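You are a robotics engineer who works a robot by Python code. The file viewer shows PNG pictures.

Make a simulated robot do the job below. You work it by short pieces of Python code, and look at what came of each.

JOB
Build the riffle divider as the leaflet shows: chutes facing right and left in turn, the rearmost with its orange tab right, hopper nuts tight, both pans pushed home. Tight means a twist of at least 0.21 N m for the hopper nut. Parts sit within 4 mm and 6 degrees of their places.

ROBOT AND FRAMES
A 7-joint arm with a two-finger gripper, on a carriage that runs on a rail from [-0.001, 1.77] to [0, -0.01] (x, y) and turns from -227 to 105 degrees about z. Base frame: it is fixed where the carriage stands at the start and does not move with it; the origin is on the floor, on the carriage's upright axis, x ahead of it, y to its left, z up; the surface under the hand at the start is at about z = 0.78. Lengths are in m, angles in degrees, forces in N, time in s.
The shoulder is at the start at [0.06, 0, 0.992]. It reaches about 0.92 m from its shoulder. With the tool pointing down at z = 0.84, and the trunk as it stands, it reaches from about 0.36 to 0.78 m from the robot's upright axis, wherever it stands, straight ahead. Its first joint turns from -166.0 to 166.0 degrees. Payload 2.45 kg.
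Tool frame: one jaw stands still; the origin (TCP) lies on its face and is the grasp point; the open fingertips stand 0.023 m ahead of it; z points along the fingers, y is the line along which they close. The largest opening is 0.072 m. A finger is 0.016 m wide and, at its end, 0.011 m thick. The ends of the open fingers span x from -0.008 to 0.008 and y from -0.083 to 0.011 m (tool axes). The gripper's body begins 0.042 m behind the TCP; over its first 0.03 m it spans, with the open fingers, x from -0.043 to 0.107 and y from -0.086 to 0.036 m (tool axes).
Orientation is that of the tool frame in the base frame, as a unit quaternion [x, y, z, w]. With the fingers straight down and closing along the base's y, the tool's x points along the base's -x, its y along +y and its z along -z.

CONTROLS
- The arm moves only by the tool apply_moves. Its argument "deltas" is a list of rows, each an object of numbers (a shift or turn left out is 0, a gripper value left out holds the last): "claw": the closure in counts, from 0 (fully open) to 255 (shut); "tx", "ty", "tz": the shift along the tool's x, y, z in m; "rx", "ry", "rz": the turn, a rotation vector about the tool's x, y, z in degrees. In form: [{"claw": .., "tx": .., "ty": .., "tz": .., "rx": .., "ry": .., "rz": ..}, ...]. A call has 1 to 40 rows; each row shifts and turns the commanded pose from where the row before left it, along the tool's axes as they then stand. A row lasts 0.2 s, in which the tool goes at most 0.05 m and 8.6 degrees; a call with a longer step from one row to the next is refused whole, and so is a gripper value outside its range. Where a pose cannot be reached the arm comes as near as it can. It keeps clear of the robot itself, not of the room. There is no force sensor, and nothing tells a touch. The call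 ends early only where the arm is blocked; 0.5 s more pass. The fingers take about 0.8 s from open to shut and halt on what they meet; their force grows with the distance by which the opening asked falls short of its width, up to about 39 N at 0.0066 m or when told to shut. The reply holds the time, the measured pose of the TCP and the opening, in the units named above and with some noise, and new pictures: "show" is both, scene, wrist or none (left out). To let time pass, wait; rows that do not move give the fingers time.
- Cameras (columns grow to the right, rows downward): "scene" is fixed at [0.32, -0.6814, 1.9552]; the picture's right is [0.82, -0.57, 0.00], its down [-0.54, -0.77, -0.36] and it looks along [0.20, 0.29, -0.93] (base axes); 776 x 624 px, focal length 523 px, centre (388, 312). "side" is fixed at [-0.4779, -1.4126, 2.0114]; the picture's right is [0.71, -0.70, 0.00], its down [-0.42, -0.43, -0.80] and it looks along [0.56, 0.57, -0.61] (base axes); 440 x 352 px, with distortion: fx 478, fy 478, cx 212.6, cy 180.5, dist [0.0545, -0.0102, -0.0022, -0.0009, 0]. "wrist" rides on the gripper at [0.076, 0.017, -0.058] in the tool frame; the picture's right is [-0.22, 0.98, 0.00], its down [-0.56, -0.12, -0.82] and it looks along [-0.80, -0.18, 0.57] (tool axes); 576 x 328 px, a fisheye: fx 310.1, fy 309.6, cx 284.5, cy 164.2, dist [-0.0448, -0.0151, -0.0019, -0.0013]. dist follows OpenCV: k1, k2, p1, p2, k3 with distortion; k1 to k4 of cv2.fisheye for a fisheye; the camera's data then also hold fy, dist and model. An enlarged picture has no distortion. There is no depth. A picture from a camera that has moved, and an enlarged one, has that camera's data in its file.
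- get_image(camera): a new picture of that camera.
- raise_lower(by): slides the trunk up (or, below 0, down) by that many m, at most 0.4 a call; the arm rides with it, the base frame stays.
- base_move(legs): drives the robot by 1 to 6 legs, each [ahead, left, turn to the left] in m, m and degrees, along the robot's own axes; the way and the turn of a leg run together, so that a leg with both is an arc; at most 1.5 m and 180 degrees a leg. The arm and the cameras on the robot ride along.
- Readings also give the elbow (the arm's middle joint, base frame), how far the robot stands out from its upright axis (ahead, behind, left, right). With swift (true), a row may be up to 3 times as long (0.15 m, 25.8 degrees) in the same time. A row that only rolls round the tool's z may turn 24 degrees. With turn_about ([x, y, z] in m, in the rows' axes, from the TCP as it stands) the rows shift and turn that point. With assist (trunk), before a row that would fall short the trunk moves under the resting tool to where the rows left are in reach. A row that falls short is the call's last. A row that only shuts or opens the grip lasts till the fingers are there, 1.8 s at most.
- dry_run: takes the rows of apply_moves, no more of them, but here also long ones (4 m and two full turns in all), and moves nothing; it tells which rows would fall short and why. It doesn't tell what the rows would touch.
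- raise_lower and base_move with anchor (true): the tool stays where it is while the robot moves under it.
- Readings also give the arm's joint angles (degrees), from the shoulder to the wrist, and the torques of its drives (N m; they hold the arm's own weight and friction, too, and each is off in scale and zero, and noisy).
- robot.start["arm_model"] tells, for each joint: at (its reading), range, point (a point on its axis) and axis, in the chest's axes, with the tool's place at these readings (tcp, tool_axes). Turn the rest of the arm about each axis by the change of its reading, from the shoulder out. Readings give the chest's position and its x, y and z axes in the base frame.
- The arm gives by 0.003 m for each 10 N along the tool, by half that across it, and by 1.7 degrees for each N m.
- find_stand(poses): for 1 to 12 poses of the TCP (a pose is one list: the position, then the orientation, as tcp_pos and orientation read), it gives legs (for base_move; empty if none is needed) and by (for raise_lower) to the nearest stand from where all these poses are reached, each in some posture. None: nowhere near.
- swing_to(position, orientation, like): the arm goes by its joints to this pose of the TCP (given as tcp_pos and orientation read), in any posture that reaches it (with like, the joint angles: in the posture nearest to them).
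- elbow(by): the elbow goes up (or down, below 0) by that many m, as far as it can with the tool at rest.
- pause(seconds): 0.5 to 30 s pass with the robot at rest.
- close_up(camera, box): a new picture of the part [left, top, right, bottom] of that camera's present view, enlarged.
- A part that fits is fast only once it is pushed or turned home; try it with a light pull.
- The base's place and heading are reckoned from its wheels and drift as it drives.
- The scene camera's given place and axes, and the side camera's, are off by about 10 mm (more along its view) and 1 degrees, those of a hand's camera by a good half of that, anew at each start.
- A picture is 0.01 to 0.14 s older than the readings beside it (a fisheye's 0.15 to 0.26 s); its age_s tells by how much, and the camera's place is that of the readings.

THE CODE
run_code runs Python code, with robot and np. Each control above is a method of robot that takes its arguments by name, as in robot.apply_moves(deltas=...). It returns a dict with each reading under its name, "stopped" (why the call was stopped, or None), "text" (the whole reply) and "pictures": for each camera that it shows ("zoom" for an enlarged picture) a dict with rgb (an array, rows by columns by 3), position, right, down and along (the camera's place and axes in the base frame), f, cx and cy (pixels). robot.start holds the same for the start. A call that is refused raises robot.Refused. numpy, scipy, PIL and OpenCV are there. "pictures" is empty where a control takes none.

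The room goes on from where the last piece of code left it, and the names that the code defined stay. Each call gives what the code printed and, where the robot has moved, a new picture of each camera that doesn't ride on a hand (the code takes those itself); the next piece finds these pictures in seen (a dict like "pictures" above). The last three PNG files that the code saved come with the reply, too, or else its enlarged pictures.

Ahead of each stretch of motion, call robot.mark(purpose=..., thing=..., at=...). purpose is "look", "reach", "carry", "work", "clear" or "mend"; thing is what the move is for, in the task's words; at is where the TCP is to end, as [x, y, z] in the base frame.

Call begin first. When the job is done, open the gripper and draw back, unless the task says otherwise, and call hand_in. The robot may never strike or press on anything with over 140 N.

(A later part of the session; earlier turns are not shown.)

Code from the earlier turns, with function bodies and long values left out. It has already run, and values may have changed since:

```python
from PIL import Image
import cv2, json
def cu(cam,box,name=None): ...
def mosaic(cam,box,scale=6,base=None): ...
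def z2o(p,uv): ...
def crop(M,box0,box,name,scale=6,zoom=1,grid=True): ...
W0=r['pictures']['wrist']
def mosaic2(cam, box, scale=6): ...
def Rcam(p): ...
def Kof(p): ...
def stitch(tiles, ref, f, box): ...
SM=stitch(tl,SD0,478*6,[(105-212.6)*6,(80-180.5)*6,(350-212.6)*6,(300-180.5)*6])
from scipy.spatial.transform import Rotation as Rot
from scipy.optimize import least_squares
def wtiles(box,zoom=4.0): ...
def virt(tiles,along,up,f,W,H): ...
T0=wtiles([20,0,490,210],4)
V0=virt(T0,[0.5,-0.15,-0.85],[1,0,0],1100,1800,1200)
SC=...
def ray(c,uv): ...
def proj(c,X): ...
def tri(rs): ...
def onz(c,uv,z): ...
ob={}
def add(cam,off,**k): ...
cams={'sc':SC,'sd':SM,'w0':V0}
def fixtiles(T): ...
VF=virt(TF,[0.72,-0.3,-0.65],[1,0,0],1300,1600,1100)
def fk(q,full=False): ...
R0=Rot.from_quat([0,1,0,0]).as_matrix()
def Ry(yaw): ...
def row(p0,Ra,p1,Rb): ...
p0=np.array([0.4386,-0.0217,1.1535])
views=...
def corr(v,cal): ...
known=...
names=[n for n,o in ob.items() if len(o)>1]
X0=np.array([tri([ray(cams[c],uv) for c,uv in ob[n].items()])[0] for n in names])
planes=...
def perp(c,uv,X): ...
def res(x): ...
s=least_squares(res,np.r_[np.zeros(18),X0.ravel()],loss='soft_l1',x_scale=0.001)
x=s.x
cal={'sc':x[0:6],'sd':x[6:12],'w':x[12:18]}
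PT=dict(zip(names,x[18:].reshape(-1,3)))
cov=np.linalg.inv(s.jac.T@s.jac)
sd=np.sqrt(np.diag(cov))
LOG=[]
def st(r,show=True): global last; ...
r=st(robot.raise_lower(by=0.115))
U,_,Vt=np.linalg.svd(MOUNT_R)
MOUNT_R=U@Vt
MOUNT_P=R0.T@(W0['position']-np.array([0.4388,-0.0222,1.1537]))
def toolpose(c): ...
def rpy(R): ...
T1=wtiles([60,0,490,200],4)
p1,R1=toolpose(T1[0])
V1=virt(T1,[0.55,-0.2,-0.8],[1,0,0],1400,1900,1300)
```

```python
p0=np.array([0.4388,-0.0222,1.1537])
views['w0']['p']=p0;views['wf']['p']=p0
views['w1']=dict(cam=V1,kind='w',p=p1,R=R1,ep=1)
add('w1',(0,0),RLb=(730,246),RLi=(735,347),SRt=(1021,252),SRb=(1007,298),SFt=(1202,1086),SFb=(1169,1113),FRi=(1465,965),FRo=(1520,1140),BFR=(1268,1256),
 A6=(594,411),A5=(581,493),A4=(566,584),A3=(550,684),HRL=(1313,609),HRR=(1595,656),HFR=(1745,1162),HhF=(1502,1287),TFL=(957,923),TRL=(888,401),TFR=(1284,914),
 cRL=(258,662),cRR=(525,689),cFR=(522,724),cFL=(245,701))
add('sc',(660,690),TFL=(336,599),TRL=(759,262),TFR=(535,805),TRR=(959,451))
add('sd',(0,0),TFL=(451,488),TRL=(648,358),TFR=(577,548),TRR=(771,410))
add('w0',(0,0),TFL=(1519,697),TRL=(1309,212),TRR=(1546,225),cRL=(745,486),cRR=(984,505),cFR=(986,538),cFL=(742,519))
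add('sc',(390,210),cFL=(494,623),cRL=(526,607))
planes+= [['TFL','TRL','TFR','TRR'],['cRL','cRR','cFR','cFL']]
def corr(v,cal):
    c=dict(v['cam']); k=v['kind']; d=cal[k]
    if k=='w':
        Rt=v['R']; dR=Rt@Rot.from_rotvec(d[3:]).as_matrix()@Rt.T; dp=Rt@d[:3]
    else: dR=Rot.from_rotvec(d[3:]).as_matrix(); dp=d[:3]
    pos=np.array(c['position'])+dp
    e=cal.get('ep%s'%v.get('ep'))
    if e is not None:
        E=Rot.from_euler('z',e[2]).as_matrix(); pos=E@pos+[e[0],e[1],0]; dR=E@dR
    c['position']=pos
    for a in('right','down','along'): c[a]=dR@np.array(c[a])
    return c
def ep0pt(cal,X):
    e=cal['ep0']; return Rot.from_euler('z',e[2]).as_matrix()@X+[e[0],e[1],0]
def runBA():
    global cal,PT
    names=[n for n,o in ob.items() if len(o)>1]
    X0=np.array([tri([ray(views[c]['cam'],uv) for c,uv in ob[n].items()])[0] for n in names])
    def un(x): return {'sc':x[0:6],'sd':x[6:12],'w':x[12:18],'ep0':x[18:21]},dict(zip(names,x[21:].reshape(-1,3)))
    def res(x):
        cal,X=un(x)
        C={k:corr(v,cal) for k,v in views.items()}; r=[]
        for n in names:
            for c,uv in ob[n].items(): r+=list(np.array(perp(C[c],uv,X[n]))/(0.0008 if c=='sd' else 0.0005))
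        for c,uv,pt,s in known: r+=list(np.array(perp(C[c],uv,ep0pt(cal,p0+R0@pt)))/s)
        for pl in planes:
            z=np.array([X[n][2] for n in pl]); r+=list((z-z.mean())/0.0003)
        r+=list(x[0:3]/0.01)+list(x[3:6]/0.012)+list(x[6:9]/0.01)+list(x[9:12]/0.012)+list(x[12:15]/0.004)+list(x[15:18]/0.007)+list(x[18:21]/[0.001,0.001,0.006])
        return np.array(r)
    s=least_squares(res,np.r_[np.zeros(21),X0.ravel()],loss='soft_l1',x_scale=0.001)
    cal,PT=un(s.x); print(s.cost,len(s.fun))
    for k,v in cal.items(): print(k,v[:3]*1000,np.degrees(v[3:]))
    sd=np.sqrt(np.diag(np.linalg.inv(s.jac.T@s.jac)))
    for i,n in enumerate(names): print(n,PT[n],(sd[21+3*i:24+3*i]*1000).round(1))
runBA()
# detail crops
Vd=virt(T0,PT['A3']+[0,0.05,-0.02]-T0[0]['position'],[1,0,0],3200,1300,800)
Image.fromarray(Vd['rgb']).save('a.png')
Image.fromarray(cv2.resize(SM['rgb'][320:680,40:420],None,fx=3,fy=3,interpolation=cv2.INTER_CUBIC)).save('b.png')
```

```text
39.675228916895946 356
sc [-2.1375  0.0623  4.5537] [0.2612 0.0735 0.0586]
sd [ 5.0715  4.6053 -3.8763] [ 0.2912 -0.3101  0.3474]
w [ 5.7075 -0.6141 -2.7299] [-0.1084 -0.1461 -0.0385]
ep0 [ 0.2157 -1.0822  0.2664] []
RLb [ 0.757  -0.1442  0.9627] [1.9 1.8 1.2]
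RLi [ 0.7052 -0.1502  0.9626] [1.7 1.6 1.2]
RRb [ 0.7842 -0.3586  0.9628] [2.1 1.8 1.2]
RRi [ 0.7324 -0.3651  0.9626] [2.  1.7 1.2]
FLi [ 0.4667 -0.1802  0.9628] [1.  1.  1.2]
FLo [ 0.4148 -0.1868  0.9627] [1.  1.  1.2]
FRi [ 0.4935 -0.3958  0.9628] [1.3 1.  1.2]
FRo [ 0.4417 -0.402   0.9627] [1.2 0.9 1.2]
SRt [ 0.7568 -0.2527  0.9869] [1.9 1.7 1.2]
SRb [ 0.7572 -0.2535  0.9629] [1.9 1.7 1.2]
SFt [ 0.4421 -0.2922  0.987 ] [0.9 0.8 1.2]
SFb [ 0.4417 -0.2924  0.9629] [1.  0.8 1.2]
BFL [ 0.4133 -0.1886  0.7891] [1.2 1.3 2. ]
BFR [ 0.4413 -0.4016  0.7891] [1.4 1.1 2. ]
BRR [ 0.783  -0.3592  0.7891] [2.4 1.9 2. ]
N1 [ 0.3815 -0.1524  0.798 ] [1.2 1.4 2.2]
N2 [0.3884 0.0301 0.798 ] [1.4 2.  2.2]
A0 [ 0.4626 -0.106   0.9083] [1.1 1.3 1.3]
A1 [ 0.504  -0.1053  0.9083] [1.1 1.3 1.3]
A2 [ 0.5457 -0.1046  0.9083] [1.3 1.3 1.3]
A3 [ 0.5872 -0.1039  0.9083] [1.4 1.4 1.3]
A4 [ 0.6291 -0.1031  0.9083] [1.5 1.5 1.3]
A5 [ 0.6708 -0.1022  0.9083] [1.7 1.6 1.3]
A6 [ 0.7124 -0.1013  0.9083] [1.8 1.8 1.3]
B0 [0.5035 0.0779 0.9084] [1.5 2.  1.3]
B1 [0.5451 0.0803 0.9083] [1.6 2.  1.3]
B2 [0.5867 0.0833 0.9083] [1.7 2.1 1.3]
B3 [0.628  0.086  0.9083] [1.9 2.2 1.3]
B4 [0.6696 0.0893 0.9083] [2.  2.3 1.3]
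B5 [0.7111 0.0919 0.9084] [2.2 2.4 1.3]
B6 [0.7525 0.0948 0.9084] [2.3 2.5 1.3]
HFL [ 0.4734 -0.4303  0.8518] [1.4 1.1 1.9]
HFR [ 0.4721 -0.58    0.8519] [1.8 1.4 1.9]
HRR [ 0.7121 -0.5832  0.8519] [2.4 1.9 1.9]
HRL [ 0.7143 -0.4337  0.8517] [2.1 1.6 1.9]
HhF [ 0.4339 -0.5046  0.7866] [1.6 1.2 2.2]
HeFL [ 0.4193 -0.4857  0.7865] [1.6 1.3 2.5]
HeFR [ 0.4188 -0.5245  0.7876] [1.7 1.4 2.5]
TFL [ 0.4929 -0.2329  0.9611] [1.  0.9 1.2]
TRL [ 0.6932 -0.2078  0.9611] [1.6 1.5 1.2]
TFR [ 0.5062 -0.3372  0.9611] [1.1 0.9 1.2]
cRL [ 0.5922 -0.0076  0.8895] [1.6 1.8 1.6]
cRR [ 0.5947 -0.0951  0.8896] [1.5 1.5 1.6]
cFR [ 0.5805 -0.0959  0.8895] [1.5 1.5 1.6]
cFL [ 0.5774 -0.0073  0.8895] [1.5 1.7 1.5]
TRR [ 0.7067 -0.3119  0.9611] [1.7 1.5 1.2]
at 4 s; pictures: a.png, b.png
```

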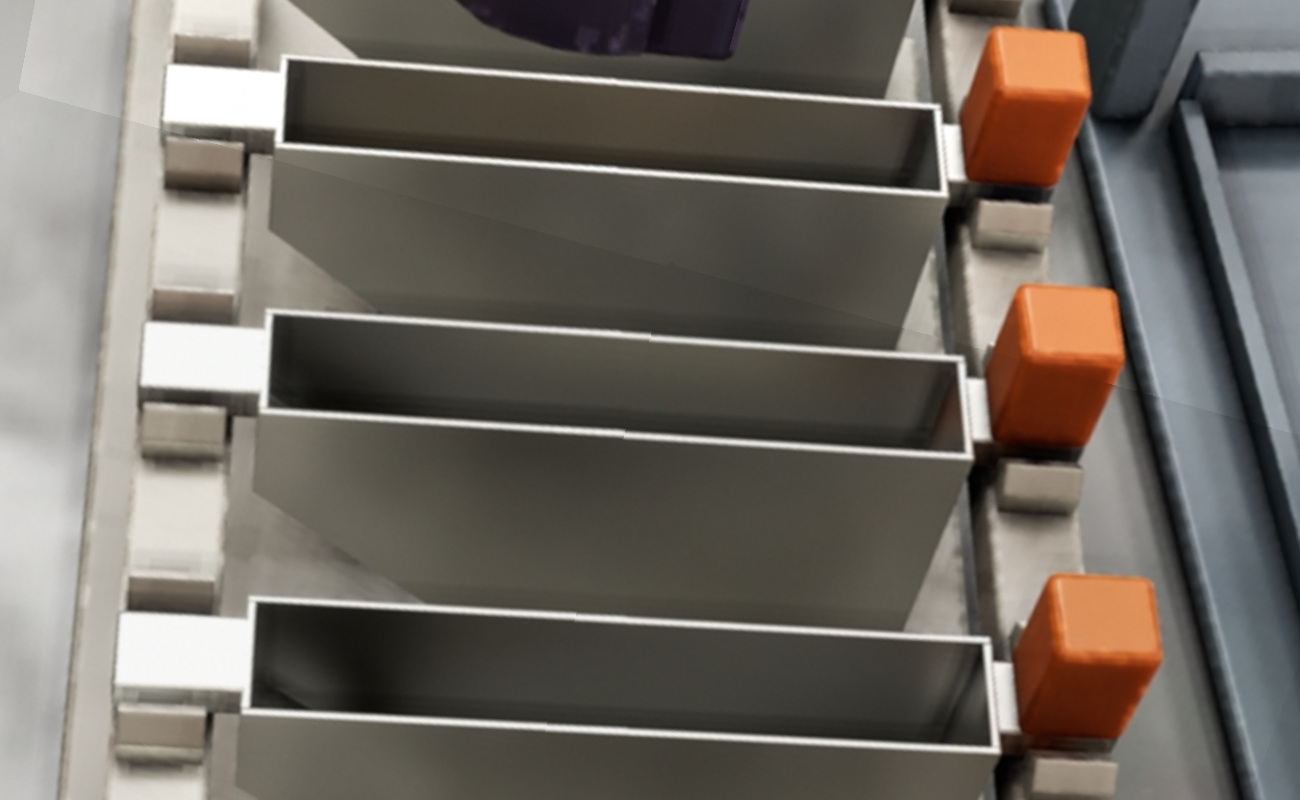

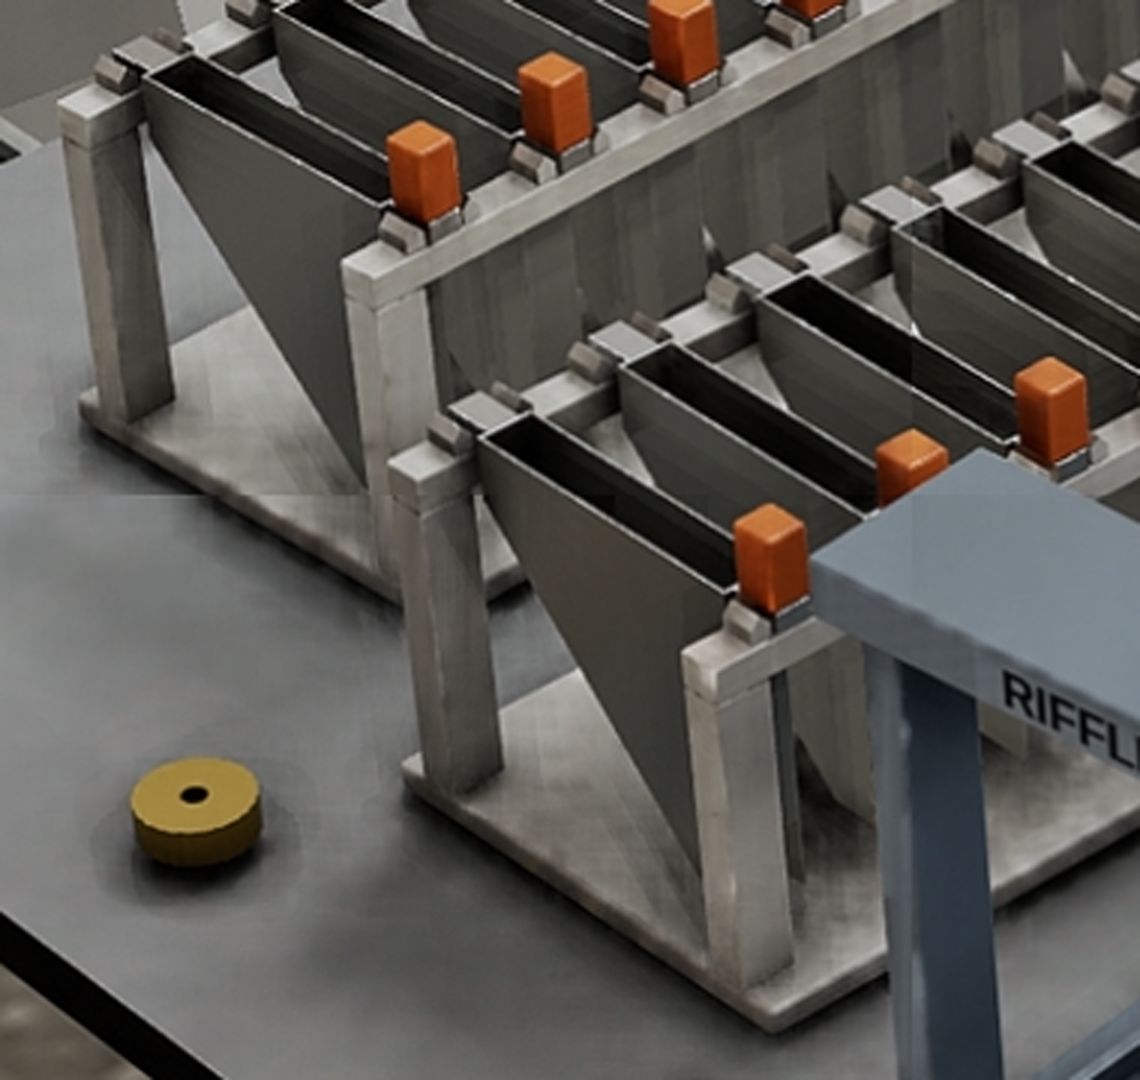

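```python
def RS(s): return Rot.from_euler('xyz',s[3:6],degrees=True).as_matrix()@R0
def claw(w): return float(np.clip(255*(1-w/0.072),0,255))
CMD=np.r_[p1,rpy(R1),0.072]
def WP(p,yaw=None,w=None,roll=0.,pitch=0.,b=0.0,v=0.045): return dict(p=np.array(p,float),yaw=yaw,w=w,roll=roll,pitch=pitch,b=b,v=v)
def plan(wps,s0=None,acc=0.016,rot=8.0):
    s0=CMD if s0 is None else s0
    S=[np.array(s0,float)];B=[0];Vv=[]
    for k in wps:
        S.append(np.r_[k['p'],k['roll'],k['pitch'],S[-1][5] if k['yaw'] is None else k['yaw'],S[-1][6] if k['w'] is None else k['w']]);B.append(k['b']);Vv.append(k['v'])
    B[-1]=0
    def dist(a,b): return max(np.linalg.norm(b[:3]-a[:3]),np.linalg.norm(b[3:6]-a[3:6])/rot*0.045,1e-9)
    pts=[S[0]];vs=[]
    def lin(a,b,v):
        n=max(2,int(dist(a,b)/0.0005))
        for t in np.linspace(0,1,n+1)[1:]: pts.append(a+(b-a)*t);vs.append(v)
    for i in range(1,len(S)):
        if B[i]>0:
            La=np.linalg.norm(S[i][:3]-S[i-1][:3])+1e-9;Lb=np.linalg.norm(S[i+1][:3]-S[i][:3])+1e-9
            fa=min(B[i]/La,0.5 if B[i-1]>0 else 0.95);fb=min(B[i]/Lb,0.5 if B[i+1]>0 else 0.95)
            a=S[i]+(S[i-1]-S[i])*fa;c=S[i]+(S[i+1]-S[i])*fb
            lin(pts[-1],a,Vv[i-1]); n=max(4,int((dist(a,S[i])+dist(S[i],c))/0.0005))
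            for t in np.linspace(0,1,n+1)[1:]: pts.append((1-t)**2*a+2*t*(1-t)*S[i]+t*t*c);vs.append(Vv[i-1]*(1-t)+Vv[i]*t)
        else:
            lin(pts[-1],S[i],Vv[i-1])
            if i<len(S)-1: vs[-1]=min(vs[-1],0.006)
    pts=np.array(pts);vs=np.array(vs)
    dp=np.linalg.norm(np.diff(pts[:,:3],axis=0),axis=1);dr=np.linalg.norm(np.diff(pts[:,3:6],axis=0),axis=1)
    ds=np.maximum(np.maximum(dp,dr/rot*0.045),1e-9)
    v=np.minimum(0.045,vs*ds/np.maximum(dp,1e-12))
    vv=np.r_[0.006,v];vv[-1]=min(vv[-1],0.003)
    for i in range(1,len(vv)): vv[i]=min(vv[i],np.sqrt(vv[i-1]**2+2*acc*ds[i-1]))
    for i in range(len(vv)-2,-1,-1): vv[i]=min(vv[i],np.sqrt(vv[i+1]**2+2*acc*ds[i]))
    t=np.r_[0,np.cumsum(ds/((vv[1:]+vv[:-1])/2))]
    n=max(1,int(np.ceil(t[-1])))
    return np.array([[np.interp(tt,t,pts[:,j]) for j in range(7)] for tt in np.linspace(0,t[-1],n+1)])
def torows(Q):
    rows=[]
    for a,b in zip(Q[:-1],Q[1:]):
        r=row(a[:3],RS(a),b[:3],RS(b))
        if abs(b[6]-a[6])>1e-7: r['claw']=claw(b[6])
        rows.append(r)
    return rows
def here():
    c=robot.get_image(camera='wrist')['pictures']['wrist']; p,R=toolpose(c); return p,R,c
def run(Q,dry=True,**kw):
    global CMD
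    rows=torows(Q)
    if dry and len(rows)<=40:
        d=robot.dry_run(deltas=rows)['text']
        if 'every row is in reach' not in d: raise Exception(d)
    for i in range(0,len(rows),40):
        r=st(robot.apply_moves(deltas=rows[i:i+40],**kw)); CMD=Q[min(i+40,len(rows))].copy()
        if r['stopped']: print(r['text']); raise Exception('stopped')
    p,R,c=here(); print('  rows',len(rows),'cam-pose',p,'err mm',((p-CMD[:3])*1000).round(2),'deg',Rot.from_matrix(R@RS(CMD).T).as_rotvec(degrees=True).round(2))
    return r
def go(wps,**kw): return run(plan(wps),**kw)
def grip(w):
    global CMD
    r=st(robot.apply_moves(deltas=[{'claw':claw(w)}])); CMD[6]=w; return r
yawA=1.3
tab=PT['A3']
pg=tab+Ry(yawA)@[0,0.0065,0]+[0,0,0.023+0.012]
print(pg)
robot.mark(purpose='reach',thing='first chute',at=list(map(float,pg-[0,0,0.027])))
go([WP(pg+[0,0,0.10],yaw=yawA,w=0.024,b=0.07),WP(pg)])
```

```text
[ 0.5871 -0.0974  0.9433]
t 6.5 p [0.5866, -0.0957, 0.9439] rpy [ 0.11 -0.    1.03] w 0.0238 stop None 
  q [-12.4, 45.0, 1.5, 99.3, -12.4, 41.5, -17.6] tau [-0.31, -24.81, 0.15, -3.96, -0.03, 0.0, -0.07] chest [0.0006, -0.0081, 1.1077]
  rows 12 cam-pose [ 0.5851 -0.0942  0.9436] err mm [-1.94  3.17  0.28] deg [ 0.08  0.19 -0.11]
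at 7 s; pictures: scene, side
```

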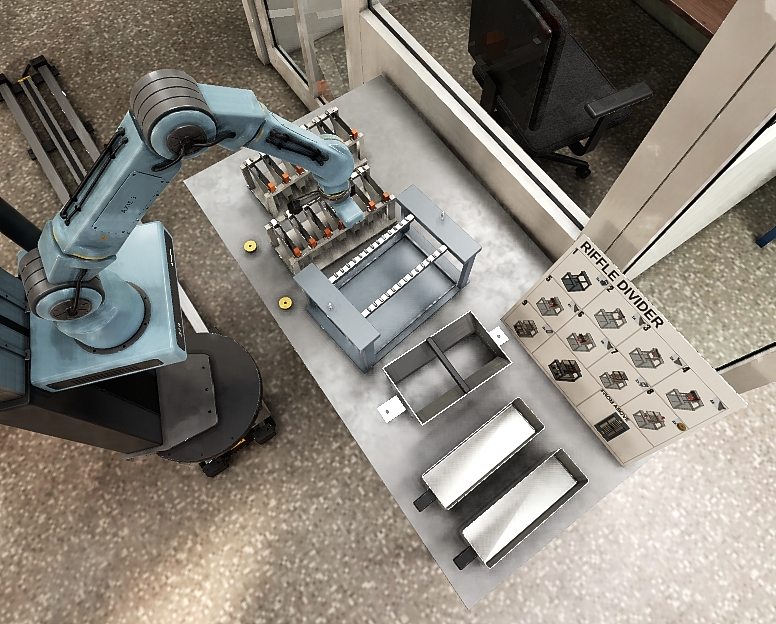

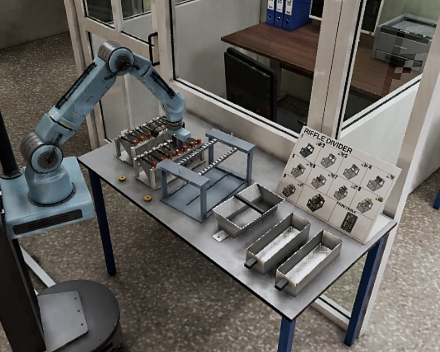

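```python
T2=wtiles([100,0,560,220],3)
p2,R2=toolpose(T2[0])
V2=virt(T2,[0.75,0.0,-0.66],[1,0,0],900,1900,1150)
Image.fromarray(V2['rgb']).save('a.png')
views['w2']=dict(cam=V2,kind='w',p=p2,R=R2,ep=1)
C=corr(views['w2'],cal)
for n in ['A3','A4','A5','A6','cRL','cRR','cFL','cFR','B4','B5','B6']: print(n,proj(C,PT[n]).round(0))
```

```text
A3 [1122.  702.]
A4 [1083.  520.]
A5 [1057.  399.]
A6 [1038.  313.]
cRL [497. 757.]
cRR [1046.  744.]
cFL [457. 839.]
cFR [1059.  820.]
B4 [146. 403.]
B5 [249. 316.]
B6 [326. 250.]
at 7 s; pictures: a.png
```

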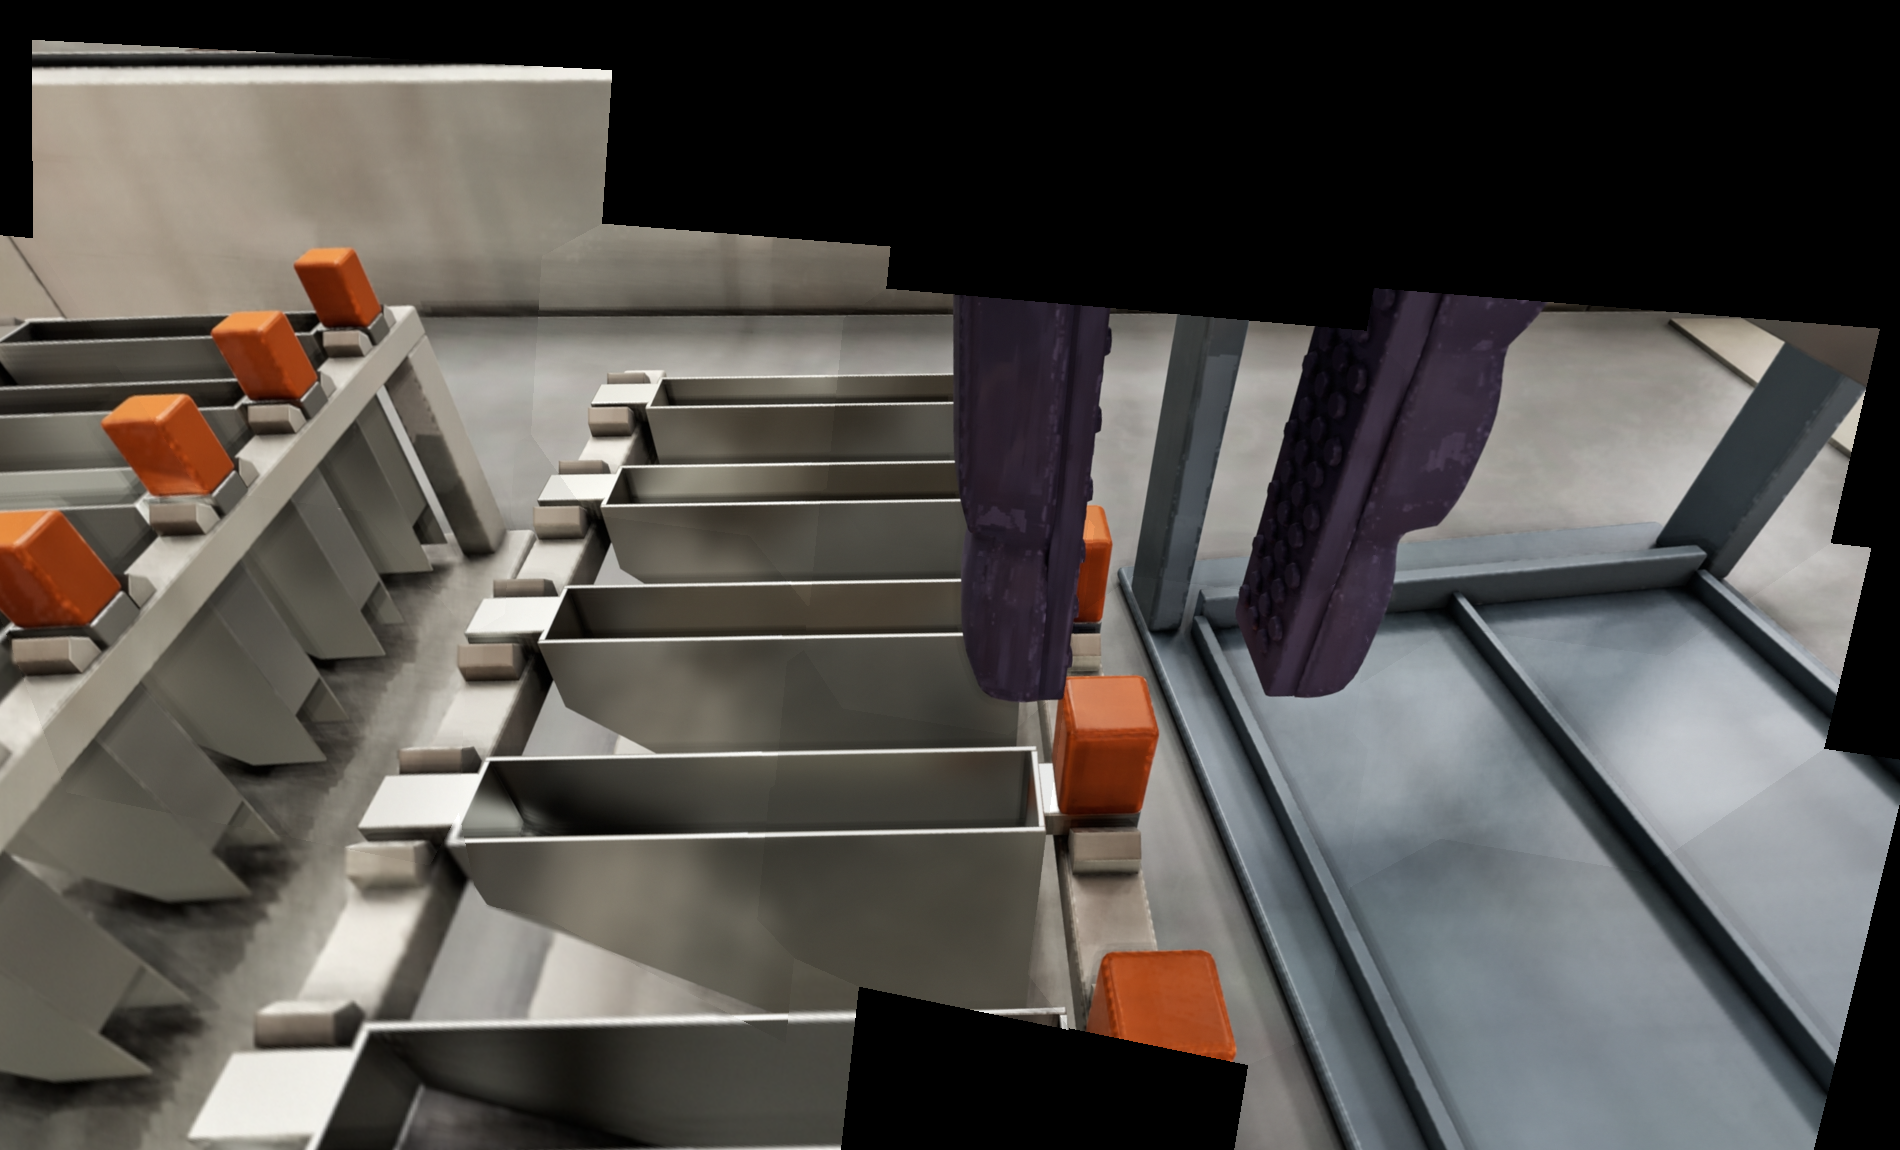

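```python
for i in range(3):
    r=robot.pause(seconds=0.5); p,R,c=here()
    print(r['time'],r['tcp_pos'],r['orientation'],r['joint angles'],r['chest position'],r['robot x, y, heading'],r['chest axes'][1],'| cam',p,rpy(R).round(3))
    Tc=np.eye(4);Tc[:3,:3]=np.array(r['chest axes']).T;Tc[:3,3]=r['chest position']; T=Tc@fk(r['joint angles']);print('   fk',T[:3,3],rpy(T[:3,:3]).round(2), r['joint torques'])
```

```text
7.0 [0.5865, -0.0959, 0.9441] [-0.009, 1.0, 0.001, 0.0] [-12.4, 45.0, 1.5, 99.3, -12.4, 41.5, -17.6] [0.0006, -0.0082, 1.1077] [-0.0018, -0.009, -20.6] [0.351, 0.9364, 0.0] | cam [ 0.585  -0.0944  0.9437] [0.078 0.192 1.193]
   fk [ 0.587  -0.0953  0.9453] [0.09 0.   1.14] [-0.24, -24.47, 0.44, -3.98, -0.03, 0.05, -0.11]
7.5 [0.5865, -0.0959, 0.9441] [-0.009, 1.0, 0.001, 0.0] [-12.4, 45.0, 1.5, 99.3, -12.4, 41.6, -17.6] [0.0006, -0.0082, 1.1077] [-0.0018, -0.009, -20.6] [0.351, 0.9364, 0.0] | cam [ 0.585  -0.0944  0.9438] [0.085 0.19  1.194]
   fk [ 0.5867 -0.0952  0.9453] [0.12 0.08 1.09] [-0.27, -24.34, 0.43, -4.09, -0.01, 0.0, -0.12]
8.0 [0.5865, -0.0959, 0.9441] [-0.009, 1.0, 0.001, 0.0] [-12.4, 45.0, 1.5, 99.3, -12.4, 41.6, -17.6] [0.0006, -0.0082, 1.1077] [-0.0018, -0.009, -20.6] [0.351, 0.9364, 0.0] | cam [ 0.585  -0.0944  0.9438] [0.085 0.19  1.194]
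   fk [ 0.5867 -0.0952  0.9453] [0.12 0.08 1.09] [-0.33, -24.32, 0.47, -3.85, -0.01, 0.02, -0.08]
at 8 s; pictures: scene, side
```

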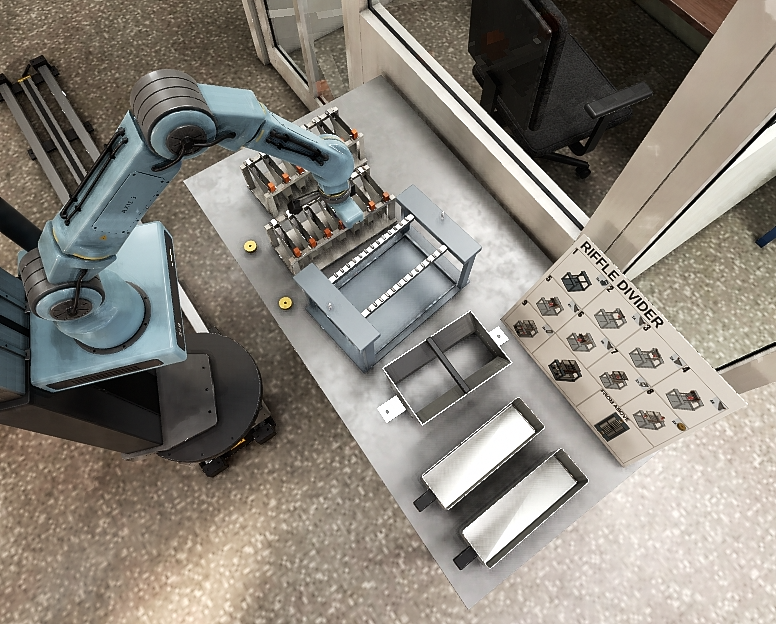

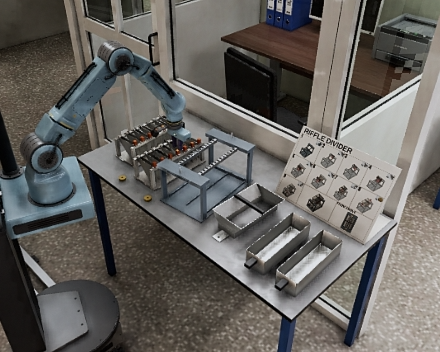

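```python
from scipy.ndimage import map_coordinates, gaussian_filter1d
def T4(p,R=None):
    T=np.eye(4);T[:3,3]=p
    if R is not None:T[:3,:3]=R
    return T
def Tz(x,y,z,yaw,roll=0,pitch=0): return T4([x,y,z],Rot.from_euler('xyz',[roll,pitch,yaw],degrees=True).as_matrix())
def tp(T,X): return np.asarray(X,float)@T[:3,:3].T+T[:3,3]
D=dict(cl=0.044,cw=0.0073,lw=0.0055,ll=0.0585,lt=0.004,t0=0.047,t1=0.058,tw=0.0055,th=0.019,
       ui=0.1202,uo=0.1725,hb=0.1085,tb=0.014,vi=0.0465,vo=0.0585,zr=-0.007,tr=0.008,pitch=0.01682,zt=-0.0016,ttw=0.0024,zs=-0.004,tv0=0.0475,tv1=0.0575,us=0.1586,zst=0.0243)
def chute_edges(d):
    cl,cw,lw,ll=d['cl'],d['cw'],d['lw'],d['ll']
    E=[([s*cw,-cl+.002,0],[s*cw,cl-.002,0],'r',14) for s in(1,-1)]
    E+=[([-cw+.001,-cl,0],[-cw+.002,-cl,0],'r',1),([cw-.001,-cl,0],[cw-.002,-cl,0],'r',1)]
    E+=[([-lw+.001,ll,0],[lw-.001,ll,0],'s',4)]+[([s*lw,cl+.003,0],[s*lw,ll-.001,0],'s',3) for s in(1,-1)]
    return E
def chute_boxes(d):
    return [([-d['cw'],-d['cl'],-0.012],[d['cw'],d['cl'],-0.0003]),([-d['cw'],-d['cl'],-0.04],[d['cw'],0.012,-0.001]),([-d['cw'],-d['cl'],-0.09],[d['cw'],-0.025,-0.001]),([-d['lw'],-d['ll'],-d['lt']],[d['lw'],d['ll'],-0.0003]),([-d['tw']-.0005,-d['t1']-.0005,0],[d['tw']+.0005,-d['t0']+.0005,d['th']+.0005])]
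def frame_edges(d):
    E=[]
    for s in(1,-1):
        for k in range(14):
            u=(k-6.5)*d['pitch']
            for v in(d['vi'],d['vo']): E.append(([u-.002,s*v,d['zr']],[u+.002,s*v,d['zr']],'s',1))
        for k in range(13):
            u=(k-6)*d['pitch']
            E.append(([u,s*(d['tv0']+.002),d['zt']],[u,s*(d['tv1']-.002),d['zt']],'s',2))
            for q in(1,-1): E.append(([u+q*d['ttw'],s*(d['tv0']+.002),d['zr']],[u+q*d['ttw'],s*(d['tv1']-.002),d['zr']],'s',2))
        E.append(([s*d['ui'],-d['hb']+.005,0],[s*d['ui'],d['hb']-.005,0],'b',10))
        E.append(([s*d['uo'],-d['hb']+.005,0],[s*d['uo'],d['hb']-.005,0],'b',10))
        for q in(1,-1): E.append(([s*(d['ui']+.004),q*d['hb'],0],[s*(d['uo']-.004),q*d['hb'],0],'b',4))
    return E
def frame_boxes(d):
    B=[]
    for s in(1,-1):
        B.append(sorted_box([s*(d['ui']+.0007),-d['hb']+.0007,-d['tb']],[s*(d['uo']-.0007),d['hb']-.0007,-0.0007]))
        B.append(sorted_box([-d['ui'],s*(d['vi']+.0002),d['zr']-d['tr']],[d['ui'],s*(d['vo']-.0002),d['zr']-.0002]))
        for k in range(13):
            u=(k-6)*d['pitch'];B.append(sorted_box([u-d['ttw']+.0002,s*d['tv0'],d['zr']],[u+d['ttw']-.0002,s*d['tv1'],d['zs']]))
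    return B
def sorted_box(a,b): return (np.minimum(a,b),np.maximum(a,b))
def finger_boxes(w): return [([-.0095,-.001,-.045],[.0095,.015,.024]),([-.0095,-w-.015,-.045],[.0095,-w+.001,.024]),([-.025,-.088,-.085],[.025,.03,-.041])]
def hidden(o,X,occ):
    h=np.zeros(len(X),bool)
    for T,Bs in occ:
        Ti=np.linalg.inv(T);ol=tp(Ti,o);dl=tp(Ti,X)-ol;dl[np.abs(dl)<1e-12]=1e-12
        for a,b in Bs:
            t1=(np.array(a)-ol)/dl;t2=(np.array(b)-ol)/dl
            tn=np.minimum(t1,t2).max(1);tf=np.maximum(t1,t2).min(1)
            h|=(tn<tf)&(tn<1)&(tf>0)
    return h
def samples(E):
    X=[];Dn=[];K=[]
    for a,b,k,n in E:
        a=np.array(a,float);b=np.array(b,float)
        for t in (np.linspace(0,1,n) if n>1 else [0.5]): X.append(a+(b-a)*t);Dn.append((b-a)/np.linalg.norm(b-a));K.append(k)
    return np.array(X),np.array(Dn),np.array(K)
def gray(c):
    if 'g' not in c: c['g']=c['rgb'].astype(np.float32).mean(2)
    return c['g']
def measure(c,g,X,Dn,K,wmm,occ,minstr=6):
    uv=proj(c,X);dz=(X-c['position'])@c['along']
    t=proj(c,X+Dn*1e-4)-uv;t/=np.linalg.norm(t,axis=1)[:,None]+1e-12;n=np.stack([-t[:,1],t[:,0]],1)
    H,W=g.shape;ok=(dz>0.02)&(uv[:,0]>8)&(uv[:,0]<W-8)&(uv[:,1]>8)&(uv[:,1]<H-8)&~hidden(c['position'],X,occ)
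    M=uv.copy();sc=c['f']/np.maximum(dz,0.02)/1000
    for i in np.where(ok)[0]:
        w=max(2.5,wmm*sc[i]);m=max(3,0.9*sc[i]);s=np.arange(-w-m,w+m+.01,0.5);al=np.linspace(-1,1,5)*max(1.5,0.8*sc[i])
        Pp=uv[i]+s[:,None,None]*n[i]+al[None,:,None]*t[i]
        pr=map_coordinates(g,[Pp[...,1],Pp[...,0]],order=1)
        if pr.min()<=0: ok[i]=False;continue
        pr=pr.mean(1)
        if K[i]=='r':
            sg=max(1.5,0.55*sc[i]); f=-gaussian_filter1d(pr,sg,order=2,mode='nearest')*sg*sg*2
        else: f=np.abs(gaussian_filter1d(pr,1.5,order=1,mode='nearest'))*3
        pk=np.where((f[1:-1]>f[:-2])&(f[1:-1]>=f[2:])&(np.abs(s[1:-1])<=w)&(f[1:-1]>minstr))[0]+1
        if len(pk)==0: ok[i]=False;continue
        j=pk[np.argmax(np.sqrt(f[pk])*np.exp(-0.5*(s[pk]/w)**2*1.5))]
        dd=0.5*(f[j-1]-f[j+1])/(f[j-1]-2*f[j]+f[j+1])
        M[i]=uv[i]+(s[j]+0.5*dd)*n[i]
    return ok,M,n,sc
def draw(c,items,name,box=None,zoom=1,occ=None):
    im=c['rgb'];l,t=0,0
    if box: l,t,r,b=box;im=im[t:b,l:r]
    im=cv2.resize(im,None,fx=zoom,fy=zoom,interpolation=cv2.INTER_CUBIC).copy()
    for T,E,col in items:
        for e in E:
            X=tp(T,[e[0],e[1]])
            if ((X-c['position'])@c['along']).min()<0.02: continue
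            if occ is not None and hidden(c['position'],X.mean(0)[None],occ)[0]: continue
            uv=((proj(c,X)-[l,t]+0.5)*zoom-0.5)
            if np.abs(uv).max()>1e4: continue
            cv2.line(im,tuple((uv[0]*16).astype(int).tolist()),tuple((uv[1]*16).astype(int).tolist()),col,1,cv2.LINE_AA,4)
    if name: Image.fromarray(im).save(name+'.png')
    return im
def boxE(a,b):
    E=[]
    for i in range(3):
        j,k=(i+1)%3,(i+2)%3
        for u in(a[j],b[j]):
            for v in(a[k],b[k]):
                p=np.zeros(3);q=np.zeros(3);p[i]=a[i];q[i]=b[i];p[j]=q[j]=u;p[k]=q[k]=v;E.append((p,q,'s',3))
    return E
add('w2',(0,0),A3=(1110,701),A2=(1166,998),cRL=(484,758),cRR=(1035,749),cFL=(450,842),cFR=(1044,829),B6=(327,257),B5=(248,323),B4=(148,408),BRL=(1120,570))
add('w1',(0,0),BRL=(689,528));add('w0',(0,0),BRL=(1017,374))
del ob['A2']['w2']
planes[2].append('BRL')
runBA()
print(perp(corr(views['w2'],cal),(1063,698),p2+R2@[0.008,0,0.023]),perp(corr(views['w2'],cal),(1265,695),p2+R2@[0.008,-0.0238,0.023]))
```

```text
46.50771941486377 379
sc [-1.8147 -2.8506  6.8999] [0.3324 0.0212 0.232 ]
sd [ 4.7119 -3.6169 -1.2684] [ 0.3315 -0.3133  0.519 ]
w [ 6.105  -0.8912 -3.3428] [-0.2199 -0.1009 -0.2516]
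ep0 [-0.14   -0.055   0.5796] []
RLb [ 0.7587 -0.1419  0.9613] [1.1 0.9 0.8]
RLi [ 0.7067 -0.1482  0.9613] [1.  0.8 0.9]
RRb [ 0.7867 -0.3573  0.9614] [1.3 1.  0.9]
RRi [ 0.7346 -0.364   0.9612] [1.4 1.2 0.9]
FLi [ 0.4671 -0.1793  0.9614] [0.8 0.8 0.9]
FLo [ 0.4149 -0.1862  0.9613] [0.8 0.8 0.9]
FRi [ 0.4947 -0.3956  0.9614] [1.  0.9 0.9]
FRo [ 0.4426 -0.402   0.9612] [1.  0.8 0.9]
SRt [ 0.7588 -0.251   0.9856] [1.1 0.9 0.9]
SRb [ 0.7592 -0.2518  0.9615] [1.1 0.9 0.9]
SFt [ 0.4427 -0.2918  0.9858] [0.8 0.7 0.9]
SFb [ 0.4423 -0.292   0.9615] [0.8 0.7 0.9]
BFL [ 0.4136 -0.1873  0.7866] [0.9 1.  1.3]
BFR [ 0.4423 -0.4014  0.7865] [1.1 1.  1.2]
BRR [ 0.7857 -0.3576  0.7865] [1.5 1.1 1.3]
N1 [ 0.3816 -0.1512  0.7958] [0.9 1.1 1.6]
N2 [0.388  0.0323 0.7958] [1.  1.3 1.6]
A0 [ 0.4628 -0.1045  0.9067] [0.8 0.8 0.8]
A1 [ 0.5044 -0.1037  0.9067] [0.8 0.7 0.8]
A2 [ 0.5463 -0.1029  0.9067] [0.8 0.7 0.8]
A3 [ 0.5881 -0.1021  0.9068] [0.8 0.6 0.8]
A4 [ 0.6301 -0.1011  0.9067] [0.9 0.7 0.8]
A5 [ 0.672  -0.1     0.9067] [0.9 0.8 0.8]
A6 [ 0.7138 -0.0989  0.9066] [1.  0.8 0.8]
B0 [0.5034 0.0805 0.9067] [1.  1.  0.8]
B1 [0.5452 0.0831 0.9067] [0.9 0.9 0.8]
B2 [0.587  0.0863 0.9067] [1.  0.9 0.8]
B3 [0.6285 0.0892 0.9067] [1.  0.9 0.8]
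B4 [0.6704 0.0926 0.9067] [1.1 0.9 0.8]
B5 [0.712  0.0955 0.9067] [1.1 1.  0.8]
B6 [0.7537 0.0984 0.9067] [1.2 1.  0.8]
HFL [ 0.4747 -0.4301  0.8494] [1.1 1.  1.2]
HFR [ 0.4738 -0.5806  0.8495] [1.3 1.1 1.2]
HRR [ 0.7151 -0.583   0.8494] [1.5 1.2 1.2]
HRL [ 0.7169 -0.4328  0.8493] [1.3 1.  1.2]
HhF [ 0.4353 -0.5048  0.784 ] [1.2 1.  1.4]
HeFL [ 0.4205 -0.486   0.7839] [1.3 1.2 1.9]
HeFR [ 0.4201 -0.5249  0.785 ] [1.3 1.2 1.9]
TFL [ 0.4935 -0.2321  0.9598] [0.8 0.7 0.9]
TRL [ 0.6948 -0.2061  0.9597] [1.  0.8 0.9]
TFR [ 0.5072 -0.3368  0.9597] [0.9 0.7 0.9]
cRL [ 0.5927 -0.005   0.888 ] [0.9 0.8 1. ]
cRR [ 0.5951 -0.0932  0.888 ] [1.  0.7 1. ]
cFR [ 0.5805 -0.0938  0.888 ] [1.  0.7 1. ]
cFL [ 0.5777 -0.0049  0.888 ] [0.9 0.8 1. ]
TRR [ 0.7086 -0.3107  0.9597] [1.1 0.9 0.9]
BRL [ 0.7569 -0.1417  0.7865] [1.5 0.8 1.3]
[np.float64(0.0007532587808929084), np.float64(0.00023621549442817339)] [np.float64(-0.0005511052334620701), np.float64(0.00031130847520077385)]
at 8 s; pictures: none, as the robot has not moved
```

```python
CH=['A%d'%i for i in range(7)]+['B%d'%i for i in range(7)]
Pm={}
Pm.update({'D_'+k:v for k,v in D.items()})
Pm['D_pitch']=0.01692;Pm['D_ui']=0.1209;Pm['D_uo']=0.1735
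fc=np.mean([PT[n] for n in('TFL','TRL','TFR','TRR')],0)
Pm.update(Fx=fc[0],Fy=fc[1],Fz=0.9613,Fa=7.37,Cz=0.888)
for n in CH:
    a=1.3 if n[0]=='A' else 4.1
    c=PT[n]+Rot.from_euler('z',a,degrees=True).apply([0,0.0527,0]); Pm.update({n+'x':c[0],n+'y':c[1],n+'a':a})
for k in('sc','sd','w'):
    for i in range(6): Pm['%s%d'%(k,i)]=cal[k][i]
for i in range(3): Pm['ep0%d'%i]=cal['ep0'][i]
views['w0']['wd']=0.072;views['wf']['wd']=0.072;views['w1']['wd']=0.072;views['w2']['wd']=0.0238
def getD(P): return {k[2:]:v for k,v in P.items() if k[:2]=='D_'}
def getcal(P): return {'sc':np.array([P['sc%d'%i] for i in range(6)]),'sd':np.array([P['sd%d'%i] for i in range(6)]),'w':np.array([P['w%d'%i] for i in range(6)]),'ep0':np.array([P['ep0%d'%i] for i in range(3)])}
def vcam(P,name):
    v=views[name];c=corr(v,getcal(P))
    if name+'_0' in P:
        d=np.array([P['%s_%d'%(name,i)] for i in range(6)]);dR=Rot.from_rotvec(d[3:]).as_matrix()
        c['position']=v['p']+dR@(c['position']-v['p'])+d[:3]
        for a in('right','down','along'): c[a]=dR@c[a]
    return c
def TF_(P): return Tz(P['Fx'],P['Fy'],P['Fz'],P['Fa'])
def TC_(P,n): return Tz(P[n+'x'],P[n+'y'],P['Cz'],P[n+'a'])
def world(P,chs=None):
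    d=getD(P);Xs=[];Ds=[];Ks=[]
    X,Dn,K=samples(frame_edges(d));T=TF_(P);Xs.append(tp(T,X));Ds.append(Dn@T[:3,:3].T);Ks.append(K)
    X,Dn,K=samples(chute_edges(d))
    for n in (CH if chs is None else chs):
        T=TC_(P,n);Xs.append(tp(T,X));Ds.append(Dn@T[:3,:3].T);Ks.append(K)
    return np.vstack(Xs),np.vstack(Ds),np.concatenate(Ks)
def occs(P,name):
    d=getD(P);v=views[name]
    o=[(TF_(P),frame_boxes(d))]+[(TC_(P,n),chute_boxes(d)) for n in CH]
    if v['kind']=='w': o.append((T4(v['p'],v['R']),finger_boxes(v['wd'])))
    else: o.append((T4(p0,R0),finger_boxes(0.072)+[([-.05,-.05,-.25],[.11,.05,-.06])]))
    return o
def show(P,name,fn,box=None,zoom=1):
    d=getD(P)
    items=[(TF_(P),frame_edges(d),(255,0,0))]+[(TC_(P,n),chute_edges(d)+boxE([-d['tw'],-d['t1'],0],[d['tw'],-d['t0'],d['th']]),(0,255,0)) for n in CH]
    draw(vcam(P,name),items,fn,box,zoom)
show(Pm,'w2','a',[300,500,1300,1100],1.5)
show(Pm,'w1','b',[820,560,1400,1020],2.5)
show(Pm,'sc','c',[900,1200,1400,1600],3)
```

```text
at 8 s; pictures: a.png, b.png, c.png
```

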